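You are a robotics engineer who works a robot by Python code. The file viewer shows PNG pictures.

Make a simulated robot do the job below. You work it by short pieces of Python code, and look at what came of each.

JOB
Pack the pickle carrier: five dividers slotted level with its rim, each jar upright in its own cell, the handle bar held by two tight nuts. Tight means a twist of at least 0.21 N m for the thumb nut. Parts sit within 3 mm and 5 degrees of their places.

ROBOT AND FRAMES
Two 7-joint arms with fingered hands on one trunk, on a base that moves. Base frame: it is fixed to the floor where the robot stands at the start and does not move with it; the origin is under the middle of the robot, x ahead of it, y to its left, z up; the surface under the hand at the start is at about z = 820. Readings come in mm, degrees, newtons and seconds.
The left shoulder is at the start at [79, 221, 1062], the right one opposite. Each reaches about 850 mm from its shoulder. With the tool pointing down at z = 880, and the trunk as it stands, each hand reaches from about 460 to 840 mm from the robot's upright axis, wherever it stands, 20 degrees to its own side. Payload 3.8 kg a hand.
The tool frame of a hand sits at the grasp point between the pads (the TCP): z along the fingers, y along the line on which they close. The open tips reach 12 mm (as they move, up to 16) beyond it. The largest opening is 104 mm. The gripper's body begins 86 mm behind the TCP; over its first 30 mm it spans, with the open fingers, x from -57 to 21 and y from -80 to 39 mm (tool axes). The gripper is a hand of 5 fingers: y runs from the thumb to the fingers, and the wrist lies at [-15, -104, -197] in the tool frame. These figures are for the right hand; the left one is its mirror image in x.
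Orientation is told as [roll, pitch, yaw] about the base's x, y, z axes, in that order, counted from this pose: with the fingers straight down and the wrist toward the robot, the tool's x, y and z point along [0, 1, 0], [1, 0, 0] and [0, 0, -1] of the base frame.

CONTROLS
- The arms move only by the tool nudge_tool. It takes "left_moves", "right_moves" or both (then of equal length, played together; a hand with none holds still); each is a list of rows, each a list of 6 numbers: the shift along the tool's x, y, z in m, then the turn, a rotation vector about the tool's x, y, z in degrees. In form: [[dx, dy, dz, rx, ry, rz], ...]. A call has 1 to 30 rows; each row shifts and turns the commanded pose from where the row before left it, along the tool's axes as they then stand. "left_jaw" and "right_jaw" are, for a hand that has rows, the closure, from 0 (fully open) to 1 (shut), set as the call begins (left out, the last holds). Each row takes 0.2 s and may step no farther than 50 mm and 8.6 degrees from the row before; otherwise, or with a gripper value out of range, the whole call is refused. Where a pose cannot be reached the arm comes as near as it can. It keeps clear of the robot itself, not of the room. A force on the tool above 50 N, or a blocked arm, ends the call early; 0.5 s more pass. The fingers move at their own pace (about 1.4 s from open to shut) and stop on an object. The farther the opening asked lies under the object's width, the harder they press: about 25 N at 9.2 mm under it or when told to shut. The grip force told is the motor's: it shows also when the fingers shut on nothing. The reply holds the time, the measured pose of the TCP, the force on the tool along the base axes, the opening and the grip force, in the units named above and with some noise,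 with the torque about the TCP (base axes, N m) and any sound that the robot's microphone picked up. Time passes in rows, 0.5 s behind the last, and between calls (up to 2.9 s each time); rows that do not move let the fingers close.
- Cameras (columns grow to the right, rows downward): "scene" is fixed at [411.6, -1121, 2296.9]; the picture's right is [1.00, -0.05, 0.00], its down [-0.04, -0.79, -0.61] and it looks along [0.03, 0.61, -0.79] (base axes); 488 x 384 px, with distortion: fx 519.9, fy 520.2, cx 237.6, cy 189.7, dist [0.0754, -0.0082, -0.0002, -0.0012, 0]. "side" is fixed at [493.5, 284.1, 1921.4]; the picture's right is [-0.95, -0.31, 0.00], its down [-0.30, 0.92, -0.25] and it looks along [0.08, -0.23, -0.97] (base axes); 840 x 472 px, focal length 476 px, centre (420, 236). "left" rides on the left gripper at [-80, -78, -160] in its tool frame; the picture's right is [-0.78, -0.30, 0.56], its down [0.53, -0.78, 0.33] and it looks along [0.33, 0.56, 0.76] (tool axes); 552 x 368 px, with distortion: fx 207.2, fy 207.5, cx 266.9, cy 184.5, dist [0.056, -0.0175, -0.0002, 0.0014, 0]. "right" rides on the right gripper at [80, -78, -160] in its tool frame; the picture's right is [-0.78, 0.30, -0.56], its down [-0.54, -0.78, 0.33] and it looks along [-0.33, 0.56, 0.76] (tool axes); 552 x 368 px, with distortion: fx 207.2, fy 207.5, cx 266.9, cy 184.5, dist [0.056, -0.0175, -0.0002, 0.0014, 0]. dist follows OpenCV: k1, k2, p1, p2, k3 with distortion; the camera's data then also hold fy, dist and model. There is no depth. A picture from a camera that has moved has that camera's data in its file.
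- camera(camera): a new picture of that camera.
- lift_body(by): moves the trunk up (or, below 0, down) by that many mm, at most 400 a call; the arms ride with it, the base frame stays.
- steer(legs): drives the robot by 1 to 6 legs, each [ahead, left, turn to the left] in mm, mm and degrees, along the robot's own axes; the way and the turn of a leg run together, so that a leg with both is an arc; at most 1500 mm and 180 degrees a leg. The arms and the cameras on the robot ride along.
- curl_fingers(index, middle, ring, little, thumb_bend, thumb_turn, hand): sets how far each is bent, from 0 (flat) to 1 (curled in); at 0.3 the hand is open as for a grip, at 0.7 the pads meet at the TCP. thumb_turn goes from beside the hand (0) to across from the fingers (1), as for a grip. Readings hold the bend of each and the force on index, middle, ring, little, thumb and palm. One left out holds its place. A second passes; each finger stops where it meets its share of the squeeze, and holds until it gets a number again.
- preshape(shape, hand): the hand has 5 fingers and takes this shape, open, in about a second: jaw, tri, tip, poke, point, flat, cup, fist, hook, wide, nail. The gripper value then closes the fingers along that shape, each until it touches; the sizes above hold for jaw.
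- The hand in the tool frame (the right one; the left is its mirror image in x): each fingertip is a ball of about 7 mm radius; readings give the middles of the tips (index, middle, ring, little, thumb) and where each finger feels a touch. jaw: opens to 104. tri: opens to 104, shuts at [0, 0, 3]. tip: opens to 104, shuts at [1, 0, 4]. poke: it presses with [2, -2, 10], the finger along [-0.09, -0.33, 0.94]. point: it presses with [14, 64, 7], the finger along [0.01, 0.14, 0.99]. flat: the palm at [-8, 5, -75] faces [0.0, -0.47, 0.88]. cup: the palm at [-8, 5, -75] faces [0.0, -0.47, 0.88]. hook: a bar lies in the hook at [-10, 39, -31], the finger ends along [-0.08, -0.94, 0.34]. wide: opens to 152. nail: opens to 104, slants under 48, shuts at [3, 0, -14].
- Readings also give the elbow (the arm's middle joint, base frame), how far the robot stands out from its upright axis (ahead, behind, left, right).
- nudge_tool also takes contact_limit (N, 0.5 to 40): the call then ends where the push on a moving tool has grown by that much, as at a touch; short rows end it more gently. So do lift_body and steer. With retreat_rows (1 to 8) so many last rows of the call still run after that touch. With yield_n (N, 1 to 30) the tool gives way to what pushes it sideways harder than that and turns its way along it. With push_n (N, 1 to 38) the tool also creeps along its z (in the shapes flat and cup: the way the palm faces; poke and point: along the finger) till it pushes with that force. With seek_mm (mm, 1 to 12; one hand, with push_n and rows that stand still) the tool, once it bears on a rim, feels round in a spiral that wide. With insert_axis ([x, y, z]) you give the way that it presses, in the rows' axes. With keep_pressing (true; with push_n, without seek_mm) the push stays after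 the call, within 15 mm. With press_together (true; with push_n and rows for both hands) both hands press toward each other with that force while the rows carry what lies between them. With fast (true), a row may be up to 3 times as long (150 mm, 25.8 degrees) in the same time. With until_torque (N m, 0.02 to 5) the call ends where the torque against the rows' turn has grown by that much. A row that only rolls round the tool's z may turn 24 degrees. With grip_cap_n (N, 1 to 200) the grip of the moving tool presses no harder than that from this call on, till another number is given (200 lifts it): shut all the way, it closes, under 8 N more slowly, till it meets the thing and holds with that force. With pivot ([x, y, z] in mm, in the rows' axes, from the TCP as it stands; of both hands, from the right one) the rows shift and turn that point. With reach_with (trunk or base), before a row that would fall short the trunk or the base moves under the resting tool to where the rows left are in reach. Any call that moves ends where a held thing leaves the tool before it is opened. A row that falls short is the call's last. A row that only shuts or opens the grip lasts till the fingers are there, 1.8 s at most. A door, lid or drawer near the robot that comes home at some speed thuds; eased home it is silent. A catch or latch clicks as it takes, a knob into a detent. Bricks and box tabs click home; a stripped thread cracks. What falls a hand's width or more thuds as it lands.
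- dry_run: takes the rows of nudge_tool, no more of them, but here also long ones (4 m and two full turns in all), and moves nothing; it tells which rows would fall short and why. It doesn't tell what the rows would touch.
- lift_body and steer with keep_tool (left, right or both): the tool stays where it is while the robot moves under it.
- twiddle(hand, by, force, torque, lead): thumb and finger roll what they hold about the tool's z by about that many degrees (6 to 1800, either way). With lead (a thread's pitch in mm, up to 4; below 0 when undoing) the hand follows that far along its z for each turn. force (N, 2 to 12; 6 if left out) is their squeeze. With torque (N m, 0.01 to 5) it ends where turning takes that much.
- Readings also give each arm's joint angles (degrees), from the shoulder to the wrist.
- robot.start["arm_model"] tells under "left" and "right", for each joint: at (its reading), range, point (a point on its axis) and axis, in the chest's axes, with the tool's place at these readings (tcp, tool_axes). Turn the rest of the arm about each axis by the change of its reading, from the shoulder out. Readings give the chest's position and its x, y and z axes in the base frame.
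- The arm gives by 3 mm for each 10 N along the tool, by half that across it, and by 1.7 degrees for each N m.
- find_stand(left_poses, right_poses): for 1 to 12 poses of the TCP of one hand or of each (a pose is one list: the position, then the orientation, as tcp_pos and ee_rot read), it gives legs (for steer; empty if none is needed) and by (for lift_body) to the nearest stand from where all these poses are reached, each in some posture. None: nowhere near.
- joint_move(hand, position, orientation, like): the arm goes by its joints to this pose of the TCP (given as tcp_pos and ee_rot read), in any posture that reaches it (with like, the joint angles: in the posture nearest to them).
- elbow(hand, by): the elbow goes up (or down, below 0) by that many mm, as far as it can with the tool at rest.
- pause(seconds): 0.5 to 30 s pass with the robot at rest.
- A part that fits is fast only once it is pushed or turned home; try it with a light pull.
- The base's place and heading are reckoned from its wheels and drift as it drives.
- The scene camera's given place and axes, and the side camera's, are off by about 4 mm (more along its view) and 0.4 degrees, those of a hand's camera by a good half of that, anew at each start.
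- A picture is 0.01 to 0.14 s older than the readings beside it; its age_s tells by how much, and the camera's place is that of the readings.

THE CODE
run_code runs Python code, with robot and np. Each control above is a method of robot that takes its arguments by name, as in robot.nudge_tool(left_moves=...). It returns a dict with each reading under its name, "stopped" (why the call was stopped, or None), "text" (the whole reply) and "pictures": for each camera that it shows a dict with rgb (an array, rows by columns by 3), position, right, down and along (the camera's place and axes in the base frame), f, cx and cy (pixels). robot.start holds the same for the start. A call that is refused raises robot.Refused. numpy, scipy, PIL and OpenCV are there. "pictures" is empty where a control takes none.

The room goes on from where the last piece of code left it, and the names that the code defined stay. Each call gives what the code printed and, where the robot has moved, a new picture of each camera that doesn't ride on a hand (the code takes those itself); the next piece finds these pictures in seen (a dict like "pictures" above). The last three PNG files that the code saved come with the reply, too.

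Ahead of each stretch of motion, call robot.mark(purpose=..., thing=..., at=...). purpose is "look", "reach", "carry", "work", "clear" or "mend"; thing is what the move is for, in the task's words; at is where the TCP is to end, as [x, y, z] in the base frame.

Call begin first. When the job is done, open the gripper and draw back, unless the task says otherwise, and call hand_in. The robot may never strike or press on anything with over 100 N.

Request:
begin()

```text
The code runs in /workdir/runs/start0.
t: 0.0
left_tcp_pos: [548.8, 157.7, 1090.9]
left_ee_rot: [0.1, 0.0, 0.0]
left_wrist_force: [0.2, 0.1, -1.2]
left_moment: [-0.02, -0.02, -0.04]
left_grip_width: 103.9
left_grip_force: 0.1
left_shape: jaw
left_bend: [0.3, 0.3, 0.3, 0.3, 0.3, 0.97]
left_finger forces: [0.0, 0.1, 0.0, 0.1, 0.0, 0.0]
left_fingertips: [[-5.9, 57.9, 3.0], [10.6, 59.2, 4.1], [28.1, 59.9, -0.1], [42.5, 56.4, -19.1], [-0.3, -60.2, 2.3]]
left_joint angles: [96.0, 34.0, -39.1, 103.3, 56.3, -115.2, 44.8]
left_elbow: [331.2, 369.7, 1049.1]
right_tcp_pos: [514.4, -226.7, 1116.6]
right_ee_rot: [0.0, 0.0, 0.0]
right_wrist_force: [0.7, -0.2, -0.6]
right_moment: [0.01, -0.02, 0.02]
right_grip_width: 103.6
right_grip_force: 0.0
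right_shape: jaw
right_bend: [0.3, 0.3, 0.3, 0.3, 0.3, 0.97]
right_finger forces: [0.0, 0.1, 0.0, 0.0, 0.1, 0.0]
right_fingertips: [[5.2, 57.5, 3.2], [-11.1, 58.8, 3.6], [-28.7, 59.1, -0.1], [-43.3, 57.3, -19.3], [-0.1, -59.1, 1.5]]
right_joint angles: [100.9, 49.2, -39.9, 107.4, -110.3, 112.7, -137.3]
right_elbow: [288.0, -426.9, 1076.4]
trunk travel left (down, up): [-150.0, 306.0]
robot x, y, heading: [0.9, 1.5, -0.1]
stands out: [624.0, 316.0, 448.0, 510.0]
chest position: [41.2, -1.1, 1071.5]
chest axes: [[0.97, 0.0, -0.2431], [0.0, 1.0, 0.0], [0.2431, 0.0, 0.97]]
at 0 s; pictures: scene, side
```

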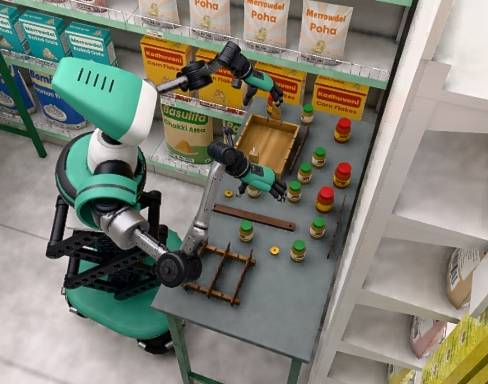

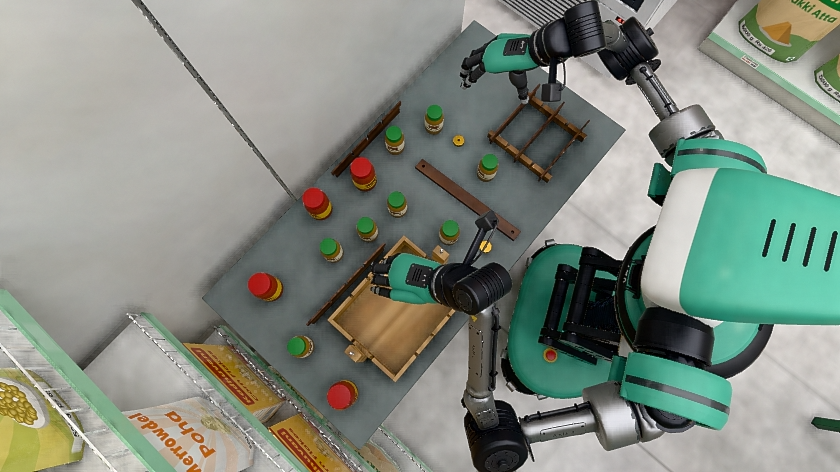

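```python
import numpy as np, cv2, os, json
from PIL import Image
print(robot.start.keys())
for k,v in robot.start['pictures'].items():
    print(k,{a:(b if a!='rgb' else b.shape) for a,b in v.items()})
print(robot.start['arm_model'])
def save(img,name,scale=1,crop=None):
    if crop is not None:
        x0,y0,x1,y1=crop; img=img[y0:y1,x0:x1]
    if scale!=1: img=cv2.resize(img,None,fx=scale,fy=scale,interpolation=cv2.INTER_CUBIC)
    Image.fromarray(img).save(name)
P0=robot.start['pictures']
save(P0['side']['rgb'],'side0.png',3,(190,10,640,460))
L0=robot.camera(camera='left'); R0=robot.camera(camera='right')
print(L0['text'])
save(L0['pictures']['left']['rgb'],'l0.png',2)
save(R0['pictures']['right']['rgb'],'r0.png',2)
print(os.getcwd())
```

```text
dict_keys(['stopped', 'text', 't', 'left_tcp_pos', 'left_ee_rot', 'left_wrist_force', 'left_moment', 'left_grip_width', 'left_grip_force', 'left_shape', 'left_bend', 'left_finger forces', 'left_fingertips', 'left_joint angles', 'left_elbow', 'right_tcp_pos', 'right_ee_rot', 'right_wrist_force', 'right_moment', 'right_grip_width', 'right_grip_force', 'right_shape', 'right_bend', 'right_finger forces', 'right_fingertips', 'right_joint angles', 'right_elbow', 'trunk travel left (down, up)', 'robot x, y, heading', 'stands out', 'chest position', 'chest axes', 'pictures', 'arm_model'])
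scene {'position': array([  411.6, -1121. ,  2296.9]), 'right': array([ 0.9987, -0.0502,  0.    ]), 'down': array([-0.0396, -0.7886, -0.6136]), 'along': array([ 0.0308,  0.6128, -0.7896]), 'f': 519.9, 'cx': 237.6, 'cy': 189.7, 'fy': 520.2, 'dist': array([ 0.0754, -0.0082, -0.0002, -0.0012,  0.    ]), 'model': 'radial', 'age_s': 0.046, 'rgb': (384, 488, 3)}
right {'position': array([ 436.2, -146.7, 1274.7]), 'right': array([ 0.2966, -0.7754,  0.5574]), 'down': array([-0.7763, -0.5357, -0.3322]), 'along': array([ 0.5562, -0.3343, -0.7608]), 'f': 207.2, 'cx': 266.9, 'cy': 184.5, 'fy': 207.5, 'dist': array([ 0.056 , -0.0175, -0.0002,  0.0014,  0.    ]), 'model': 'radial', 'age_s': 0.054, 'rgb': (368, 552, 3)}
left {'position': array([ 469.5,   78. , 1250.1]), 'right': array([-0.2945, -0.7761, -0.5576]), 'down': array([-0.7779,  0.5336, -0.3319]), 'along': array([ 0.5552,  0.336 , -0.7609]), 'f': 207.2, 'cx': 266.9, 'cy': 184.5, 'fy': 207.5, 'dist': array([ 0.056 , -0.0175, -0.0002,  0.0014,  0.    ]), 'model': 'radial', 'age_s': 0.052, 'rgb': (368, 552, 3)}
side {'position': array([ 493.5,  284.1, 1921.4]), 'right': array([-0.9497, -0.3132,  0.    ]), 'down': array([-0.3035,  0.9202, -0.247 ]), 'along': array([ 0.0774, -0.2346, -0.969 ]), 'f': 475.8, 'cx': 420.0, 'cy': 236.0, 'age_s': 0.094, 'rgb': (472, 840, 3)}
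{'left': {'at': [95.97, 34.03, -39.11, 103.33, 56.28, -115.17, 44.8], 'range': [[-66.0, 170.0], [-23.0, 147.0], [-147.0, 147.0], [2.0, 144.0], [-164.0, 164.0], [-115.0, 115.0], [-172.0, 172.0]], 'point': [[39.6, 152.1, 0.2], [39.6, 221.1, 0.2], [111.8, 270.1, 7.8], [288.3, 369.1, 49.3], [321.5, 314.7, 137.8], [337.7, 172.4, 308.8], [380.5, 172.4, 274.3]], 'axis': [[0.0, -1.0, 0.0], [-0.1043, 0.0, 0.9945], [-0.8243, -0.5596, -0.0864], [0.4976, -0.6431, -0.5821], [-0.0728, 0.6378, -0.7668], [-0.4428, -0.7096, -0.5481], [-0.7779, -0.0001, 0.6284]], 'slides': [False, False, False, False, False, False, False], 'tcp': [487.0, 157.4, 142.9], 'tool_axes': [[-0.0001, 1.0, 0.0], [0.97, 0.0001, 0.243], [0.243, 0.0, -0.97]]}, 'right': {'at': [100.87, 49.22, -39.89, 107.37, -110.34, 112.74, -137.29], 'range': [[-66.0, 170.0], [-23.0, 147.0], [-147.0, 147.0], [2.0, 144.0], [-164.0, 164.0], [-115.0, 115.0], [-172.0, 172.0]], 'point': [[39.6, -152.1, 0.2], [39.6, -221.1, 0.2], [95.8, -287.4, 11.0], [236.7, -429.8, 61.2], [270.9, -381.8, 153.0], [298.8, -242.3, 324.7], [341.6, -242.3, 290.1]], 'axis': [[0.0, -1.0, 0.0], [0.189, 0.0, -0.982], [0.6413, -0.7573, 0.1234], [-0.6918, -0.5011, 0.52], [0.1253, 0.6258, 0.7699], [-0.4264, 0.7346, -0.5277], [0.7778, -0.0001, -0.6286]], 'slides': [False, False, False, False, False, False, False], 'tcp': [448.0, -227.3, 158.7], 'tool_axes': [[-0.0001, 1.0, -0.0003], [0.9701, 0.0002, 0.2429], [0.2429, -0.0003, -0.9701]]}}
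taken
/workdir/runs/start0
at 0 s; pictures: side0.png, l0.png, r0.png
```

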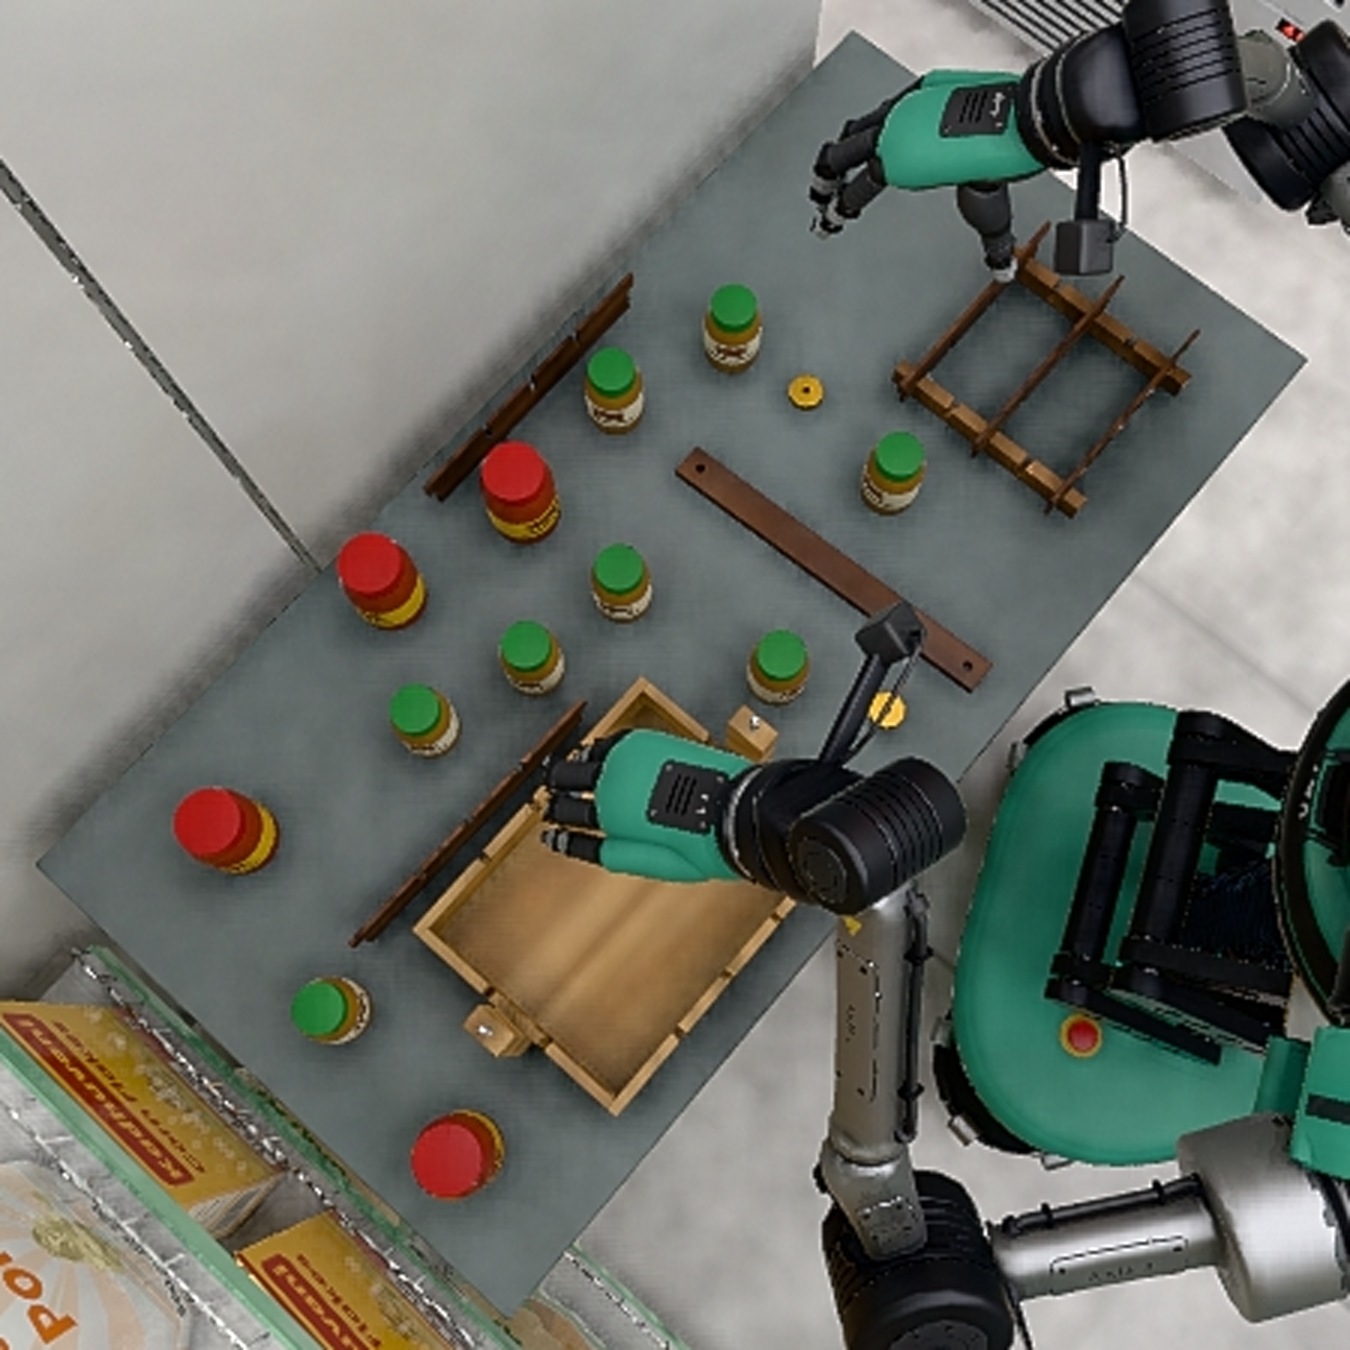

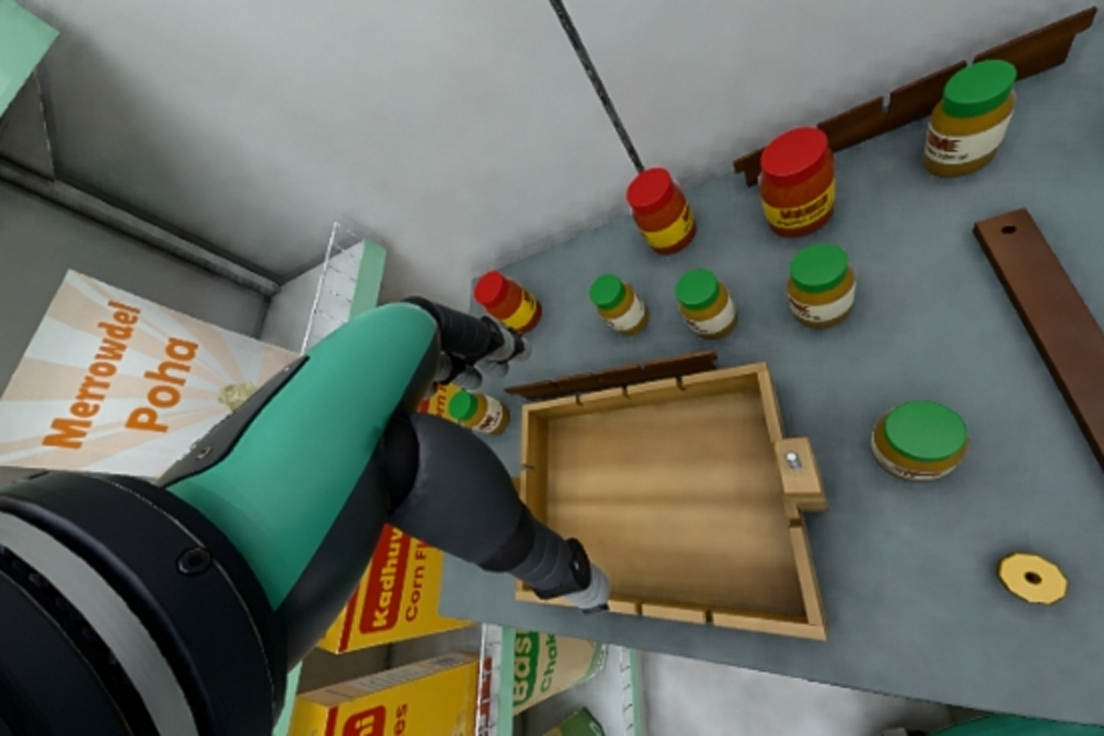

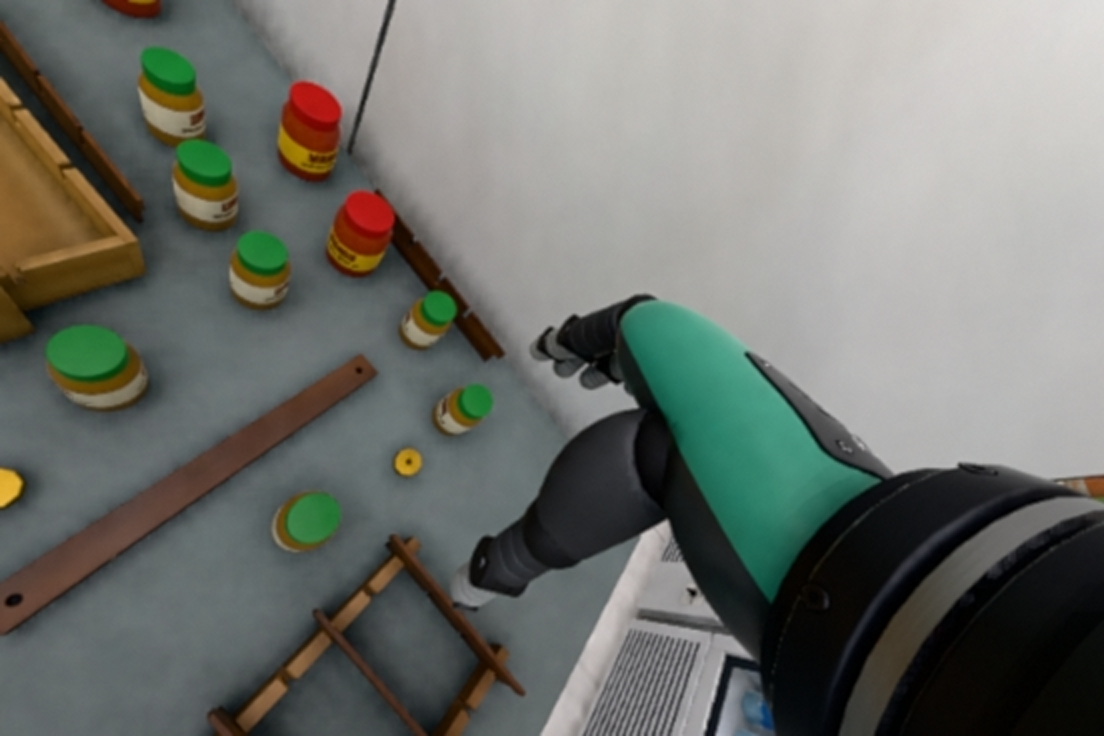

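```python
def Kd(c):
    K=np.array([[c['f'],0,c['cx']],[0,c.get('fy',c['f']),c['cy']],[0,0,1.]])
    d=np.array(c.get('dist',np.zeros(5)),float)
    return K,d
def camR(c):
    R=np.array([c['right'],c['down'],c['along']],float)
    u,s,vt=np.linalg.svd(R); return u@vt
def proj(c,P):
    P=np.atleast_2d(np.array(P,float)); K,d=Kd(c); R=camR(c)
    X=(P-np.array(c['position']))@R.T
    x=X[:,0]/X[:,2]; y=X[:,1]/X[:,2]; r2=x*x+y*y
    k1,k2,p1,p2,k3=d
    rad=1+k1*r2+k2*r2*r2+k3*r2**3
    xd=x*rad+2*p1*x*y+p2*(r2+2*x*x); yd=y*rad+p1*(r2+2*y*y)+2*p2*x*y
    uv=np.stack([K[0,0]*xd+K[0,2],K[1,1]*yd+K[1,2]],1)
    uv[(X[:,2]<=0)|(r2>3.8)]=-1e4
    return uv
def ray(c,uv):
    K,d=Kd(c); R=camR(c)
    uv=np.array(uv,float).reshape(-1,1,2)
    n=cv2.undistortPointsIter(uv,K,d,None,None,(cv2.TERM_CRITERIA_COUNT|cv2.TERM_CRITERIA_EPS,100,1e-9)).reshape(-1,2)
    v=np.c_[n,np.ones(len(n))]@R
    return v/np.linalg.norm(v,axis=1,keepdims=True)
def back(c,uv,z):
    v=ray(c,uv); p=np.array(c['position'],float)
    t=(z-p[2])/v[:,2]
    r=p+v*t[:,None]
    return r[0] if len(r)==1 else r
def tri(obs):
    A=np.zeros((3,3)); b=np.zeros(3)
    for c,uv in obs:
        v=ray(c,uv)[0]; M=np.eye(3)-np.outer(v,v); A+=M; b+=M@np.array(c['position'])
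    X=np.linalg.solve(A,b)
    return X,[np.round(proj(c,X)[0]-np.array(uv),1) for c,uv in obs]
def zoom(c,crop,s,name,grid=10,gain=1.0,pts=None,lines=None):
    x0,y0,x1,y1=crop
    img=c['rgb'][y0:y1,x0:x1].astype(np.float32)
    if gain!=1: img=255*(img/255)**(1/gain)
    img=cv2.resize(np.clip(img,0,255).astype(np.uint8),None,fx=s,fy=s,interpolation=cv2.INTER_CUBIC).copy()
    tf=lambda u,v:(int(round((u-x0+.5)*s-.5)),int(round((v-y0+.5)*s-.5)))
    if grid:
        for u in range((x0//grid+1)*grid,x1,grid):
            p=tf(u,y0); cv2.line(img,(p[0],0),(p[0],8),(255,255,0),1); cv2.putText(img,str(u),(p[0]-12,20),0,0.38,(255,255,0),1)
        for v in range((y0//grid+1)*grid,y1,grid):
            p=tf(x0,v); cv2.line(img,(0,p[1]),(8,p[1]),(255,255,0),1); cv2.putText(img,str(v),(10,p[1]+4),0,0.38,(255,255,0),1)
    if pts is not None:
        for q in proj(c,pts): cv2.circle(img,tf(*q),3,(0,255,255),1)
    if lines is not None:
        for L in lines:
            L=np.array(L,float); Q=[]
            for a,b in zip(L[:-1],L[1:]):
                n=max(2,int(np.linalg.norm(b-a)/8)+1)
                Q+=list(np.linspace(a,b,n))
            q=proj(c,Q)
            for a,b in zip(q[:-1],q[1:]):
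                if a[0]>-5000 and b[0]>-5000: cv2.line(img,tf(*a),tf(*b),(0,255,255),1,cv2.LINE_AA)
    if name: Image.fromarray(img).save(name)
    return img
S0=P0['side']; C0=P0['scene']; LC0=L0['pictures']['left']; RC0=R0['pictures']['right']
zoom(C0,(170,90,370,330),5,'a.png',gain=1.3)
zoom(LC0,(240,160,440,330),6,'b.png',gain=1.3)
zoom(LC0,(350,0,552,130),6,'c.png',gain=1.6)
```

```text
at 0 s; pictures: a.png, b.png, c.png
```

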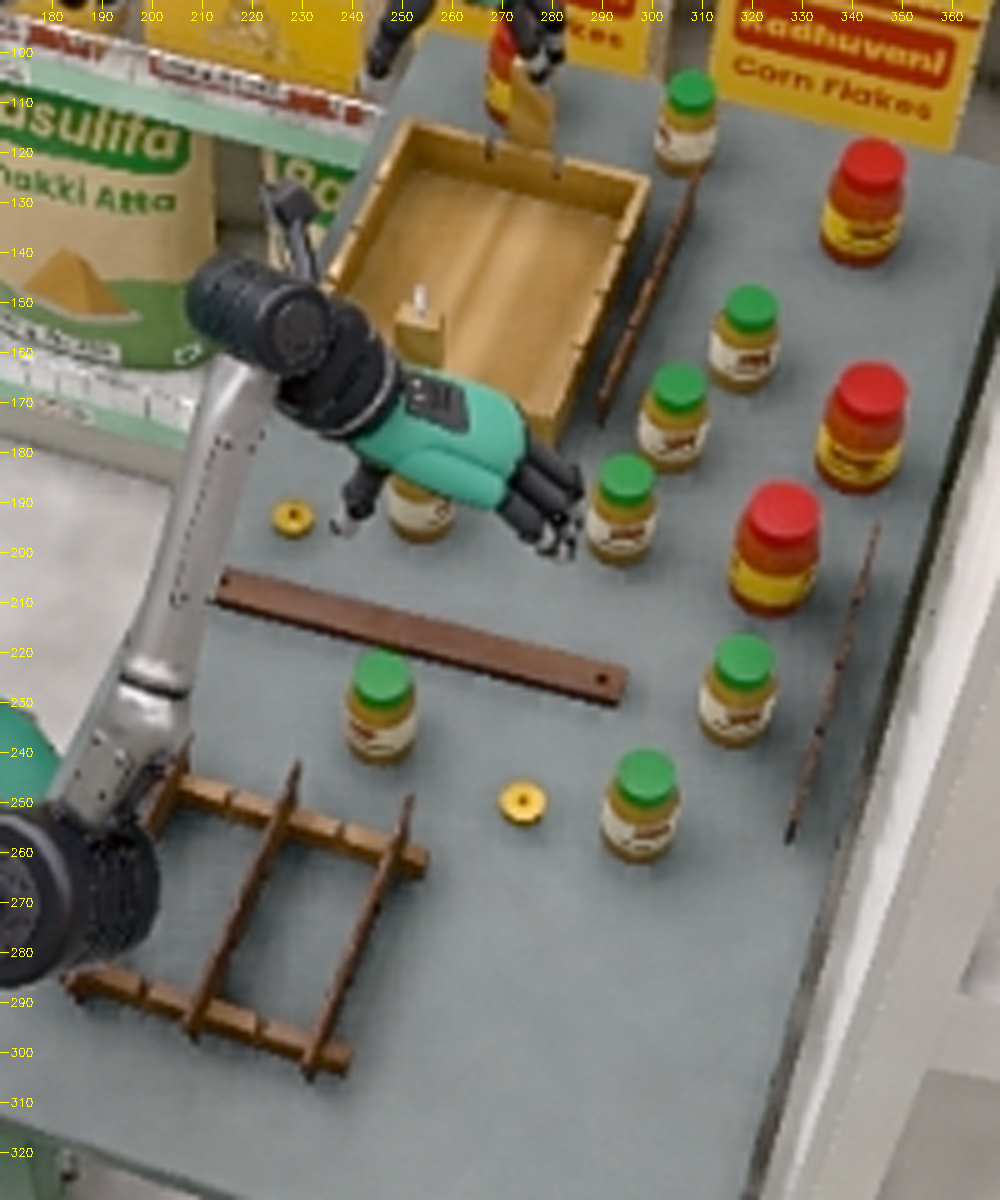

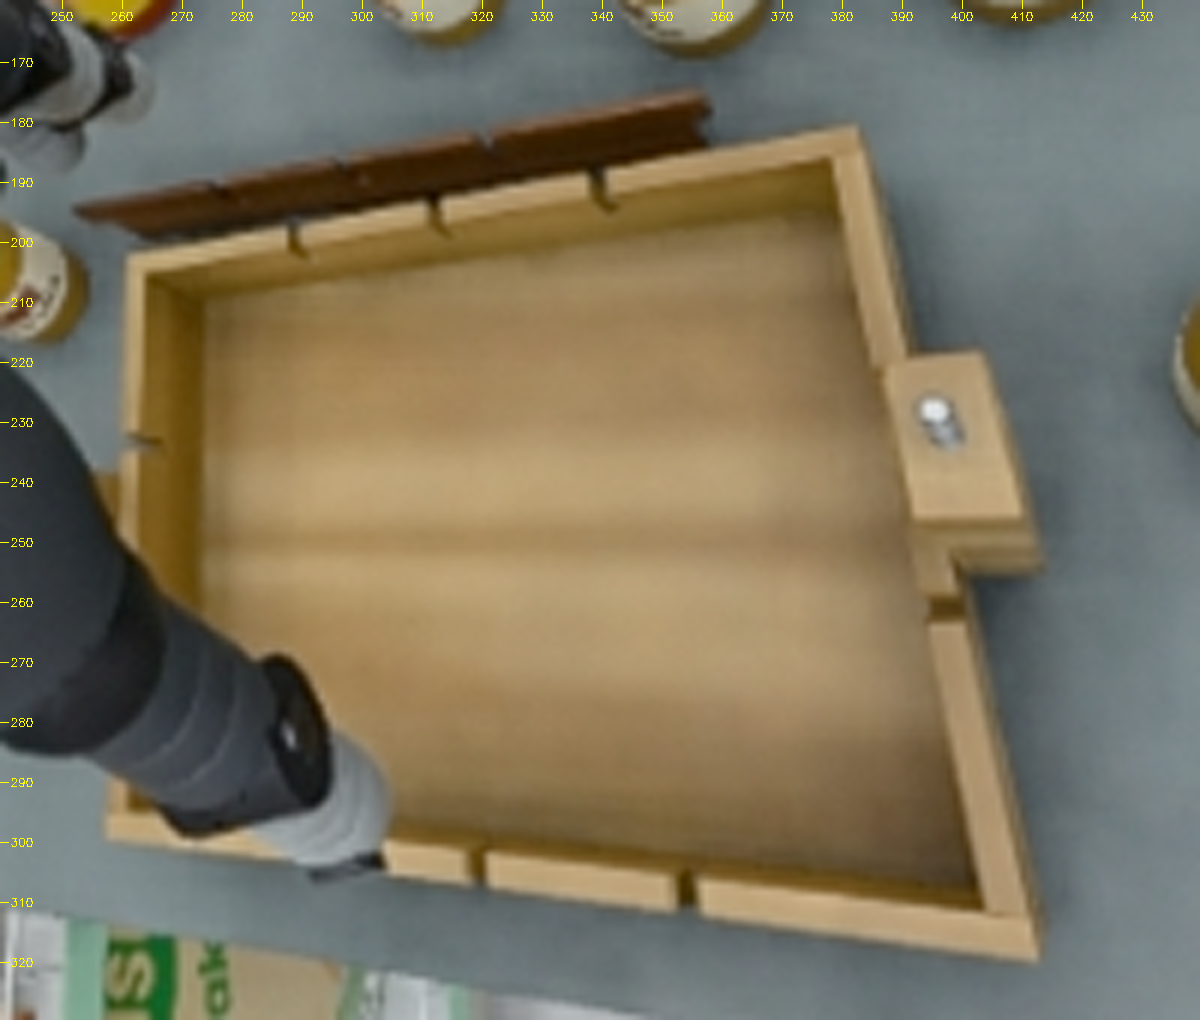

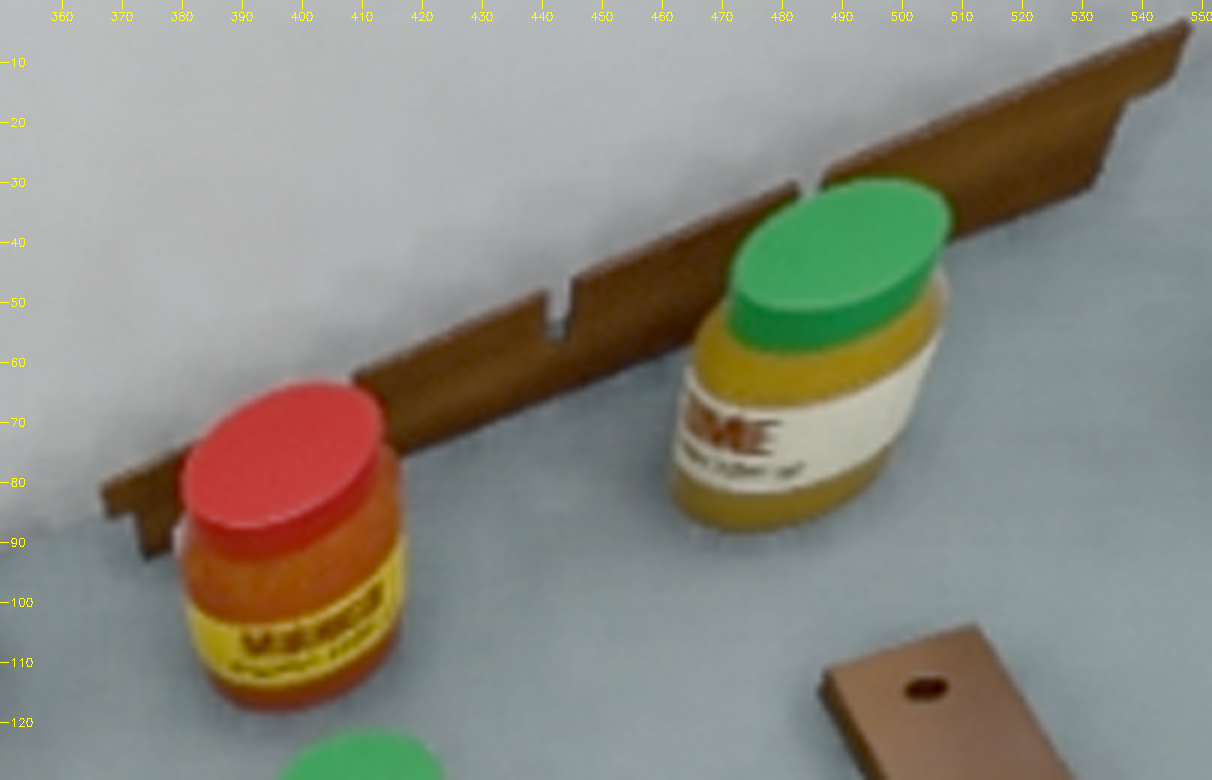

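```python
zoom(S0,(295,225,475,395),7,'a.png',gain=1.3)
zoom(S0,(475,75,605,195),9,'b.png',gain=1.5)
zoom(RC0,(90,255,280,368),6,'c.png',gain=1.6)
```

```text
at 0 s; pictures: a.png, b.png, c.png
```

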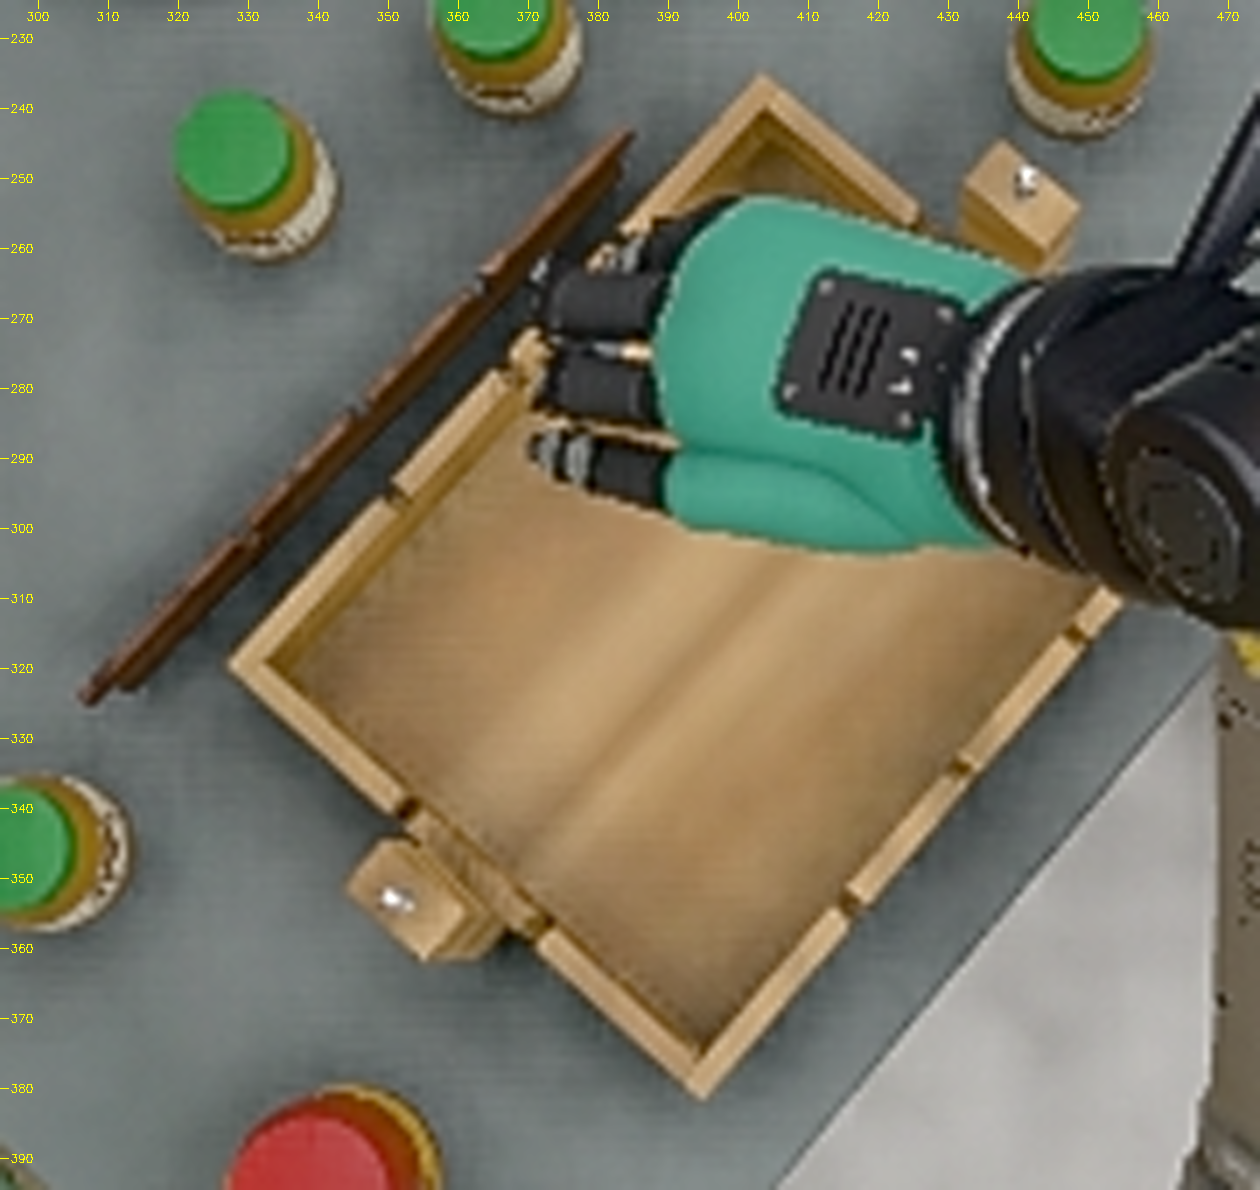

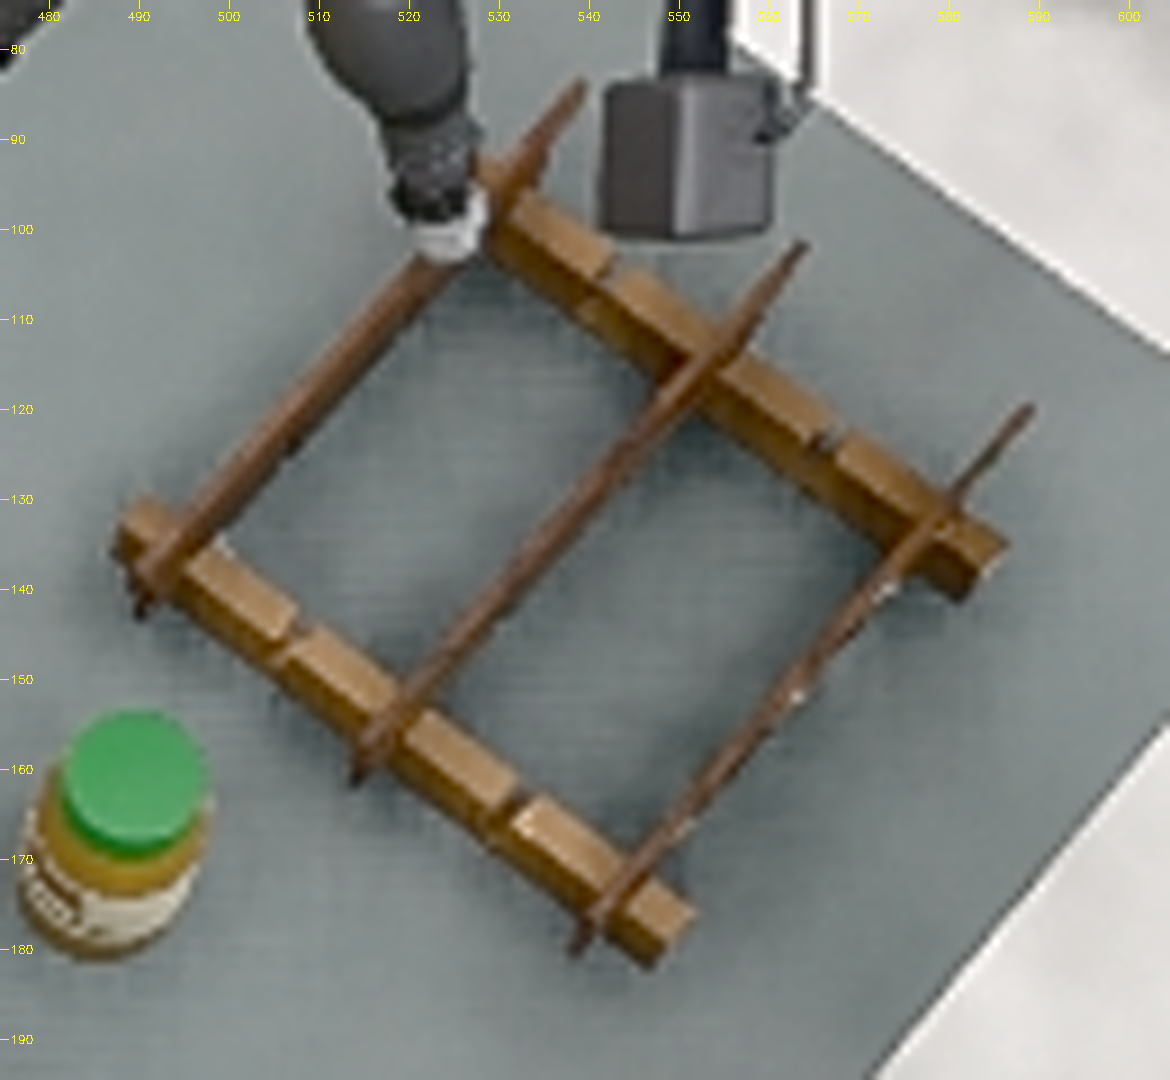

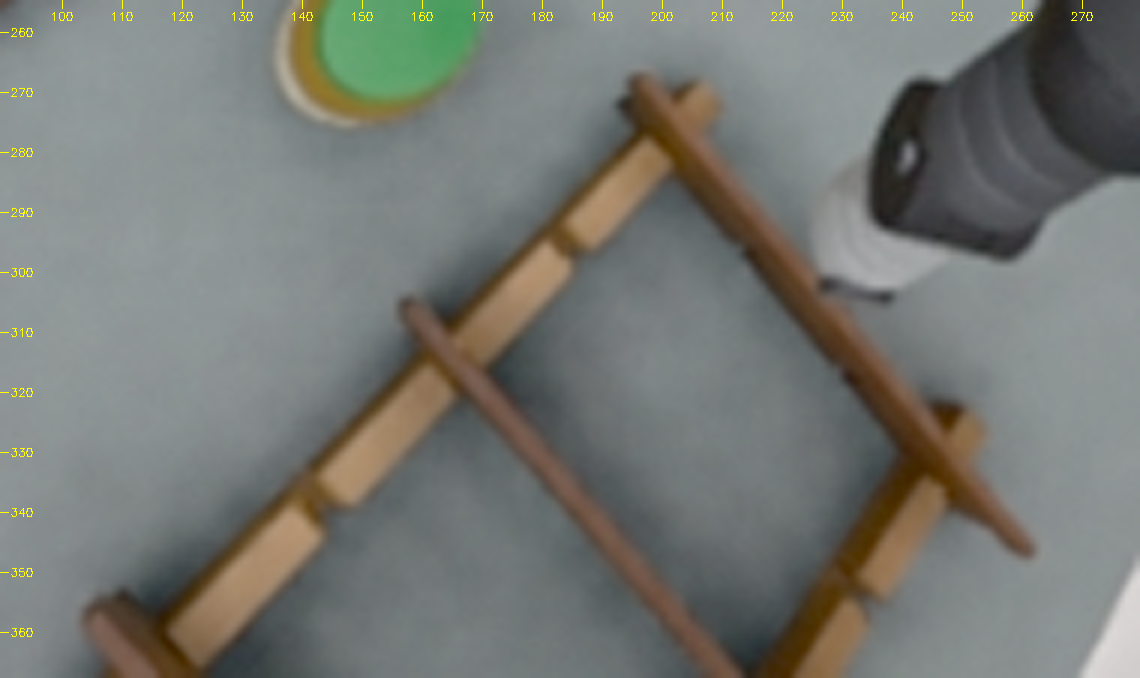

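```python
def zp(x0,y0,s): return lambda X,Y:(x0+(X+.5)/s-.5,y0+(Y+.5)/s-.5)
s=zp(295,225,7); l=zp(240,160,6); c=zp(170,90,5)
pts={
'FR':[(S0,s(765,72)),(LC0,l(856,126))],
'FL':[(S0,s(228,664)),(LC0,l(128,256)),(C0,c(651,177))],
'NL':[(S0,s(703,1101)),(LC0,l(106,838)),(C0,c(408,120))],
'studR':[(S0,s(1026,176)),(LC0,l(934,410)),(C0,c(419,289))],
'postR_a':[(S0,s(1002,140)),(LC0,l(980,350))],
'postR_b':[(S0,s(1081,209)),(LC0,l(1026,518))],
'postR_c':[(S0,s(1044,250)),(LC0,l(914,520))],
'postR_d':[(S0,s(963,181)),(LC0,l(884,360))],
'Ld_L':[(S0,s(86,700)),(LC0,l(76,209)),(C0,c(697,167))],
'Ld_R':[(S0,s(630,131)),(LC0,l(704,92))],
}
for k,o in pts.items():
    X,e=tri(o); print(k,np.round(X,1),e)
zoom(S0,(320,90,530,260),6,'a.png',gain=1.3)
zoom(RC0,(0,0,270,190),5,'b.png',gain=1.4)
zoom(RC0,(0,160,270,330),5,'c.png',gain=1.4)
```

```text
FR [611.1  43.  884.3] [array([0.1, 0.5]), array([ 0.4, -0.6])]
FL [712.  272.8 880.9] [array([-1.6,  0.1]), array([-1.2, -1.4]), array([-1.7,  1. ])]
NL [531.4 347.5 880.3] [array([-1.7, -0.7]), array([-1.2, -1.6]), array([-1.8,  0.4])]
studR [520.8  72.3 989.3] [array([-1. , -0.2]), array([-1.5, -2.3]), array([-1.3,  0.2])]
postR_a [529.1  58.8 965.3] [array([0.1, 0.2]), array([ 0.1, -0.4])]
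postR_b [500.9  69.9 959.7] [array([0.1, 0.1]), array([-0. , -0.2])]
postR_c [507.3  86.  963.6] [array([0.1, 0.1]), array([-0.1, -0.4])]
postR_d [536.2  73.4 960.6] [array([0.2, 0.3]), array([ 0.1, -0.6])]
Ld_L [753.2 296.4 866.7] [array([-1.5, -0.2]), array([-0.9, -0.7]), array([-1.4,  0.8])]
Ld_R [649.1  70.1 868.2] [array([-0. , -0.3]), array([-0.2,  0.3])]
at 0 s; pictures: a.png, b.png, c.png
```

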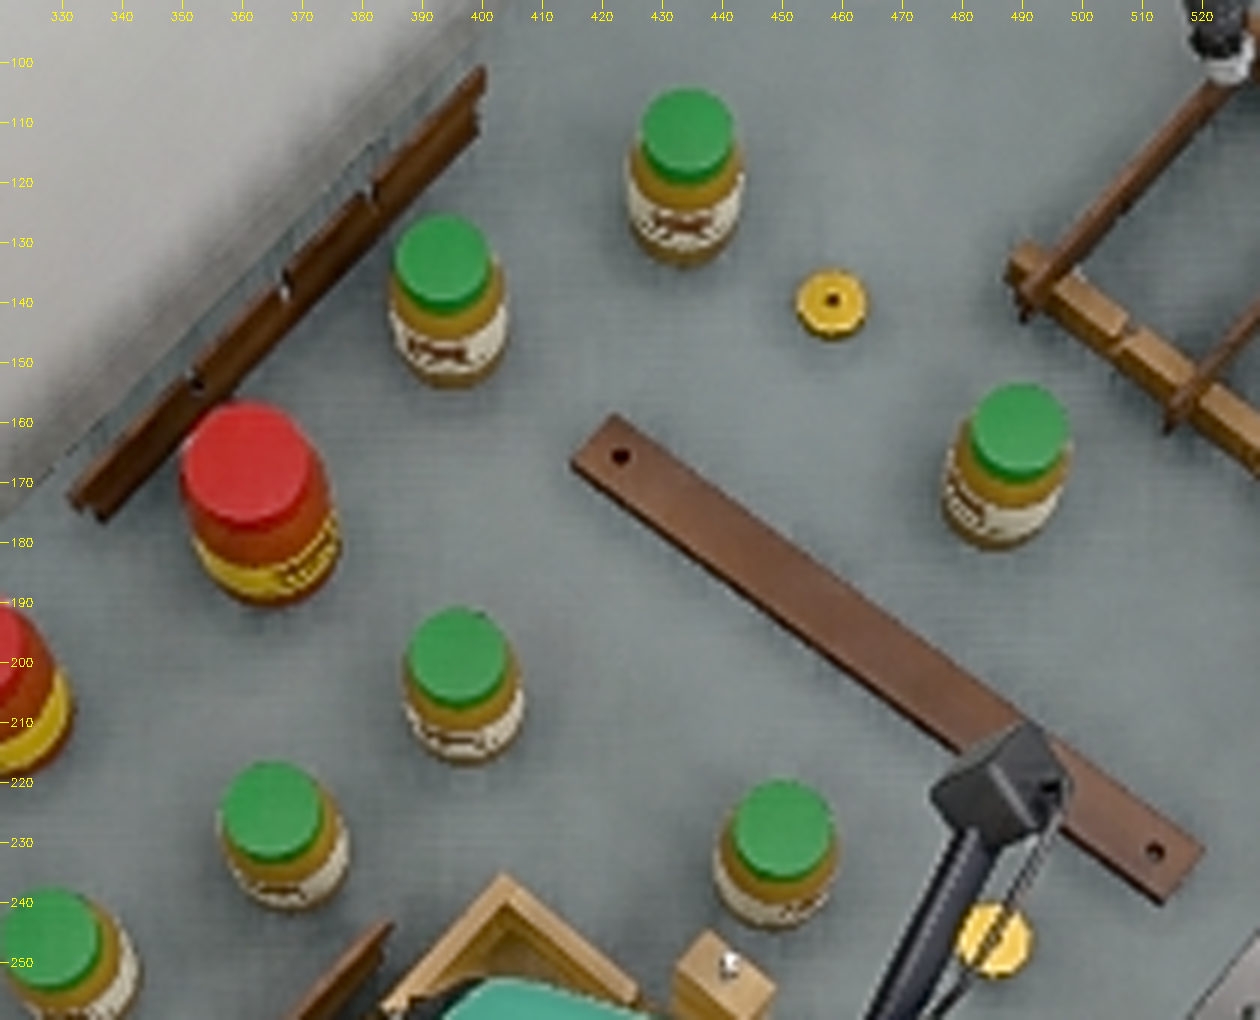

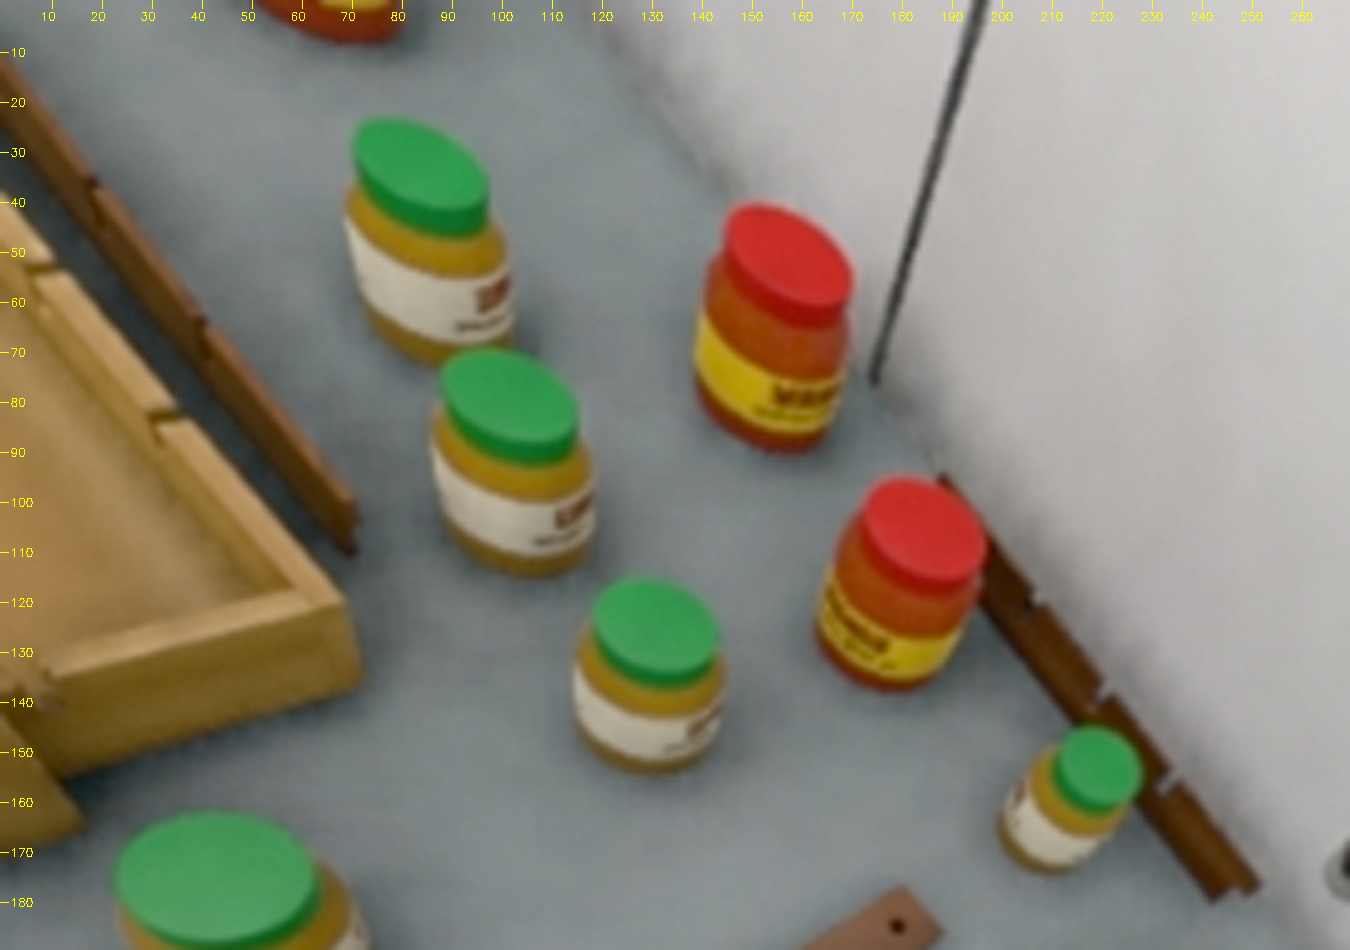

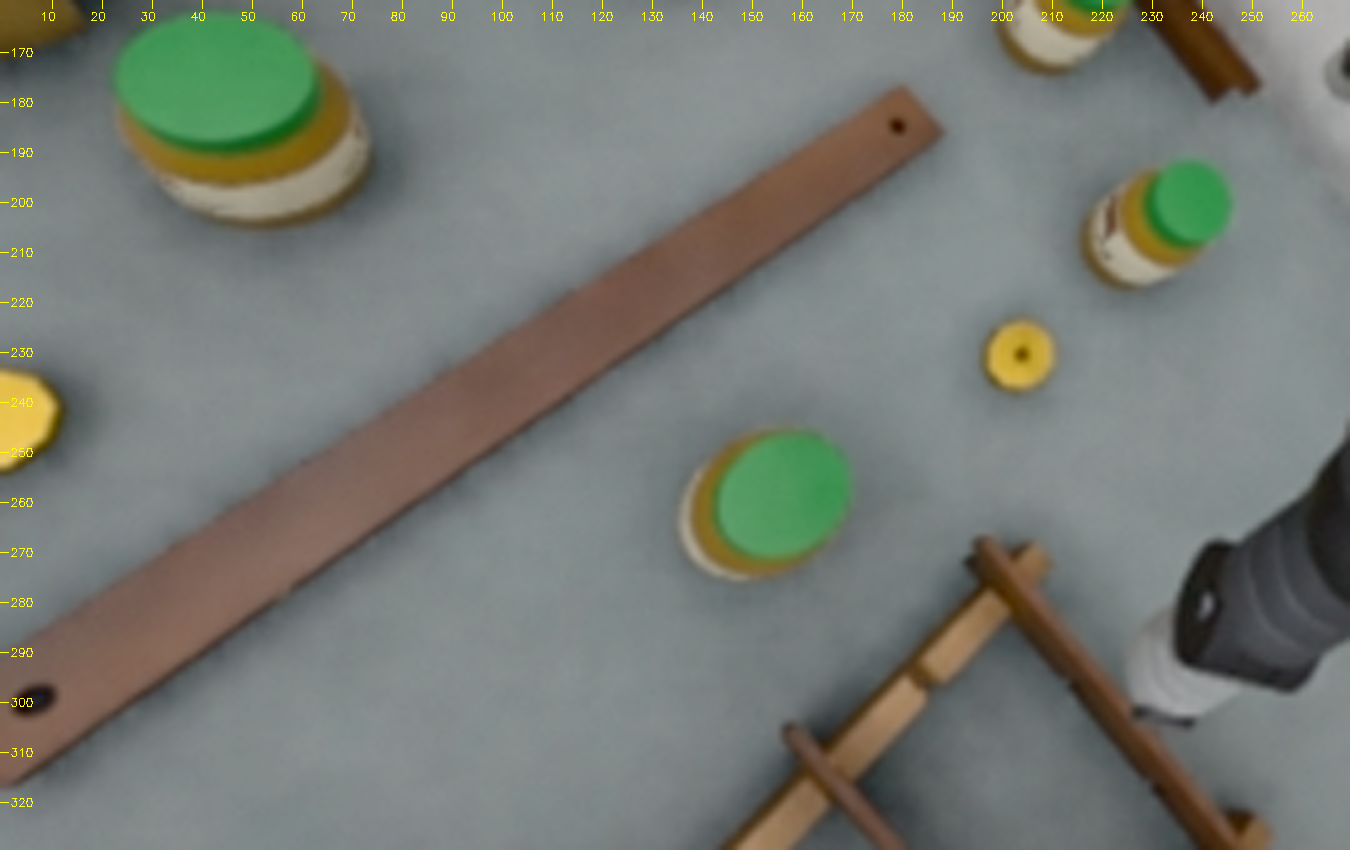

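```python
zoom(LC0,(215,60,435,230),6,'a.png',gain=1.3)
zoom(LC0,(400,90,552,320),5,'b.png',gain=1.3)
zoom(S0,(195,170,375,450),4,'c.png',gain=1.3)
```

```text
at 0 s; pictures: a.png, b.png, c.png
```

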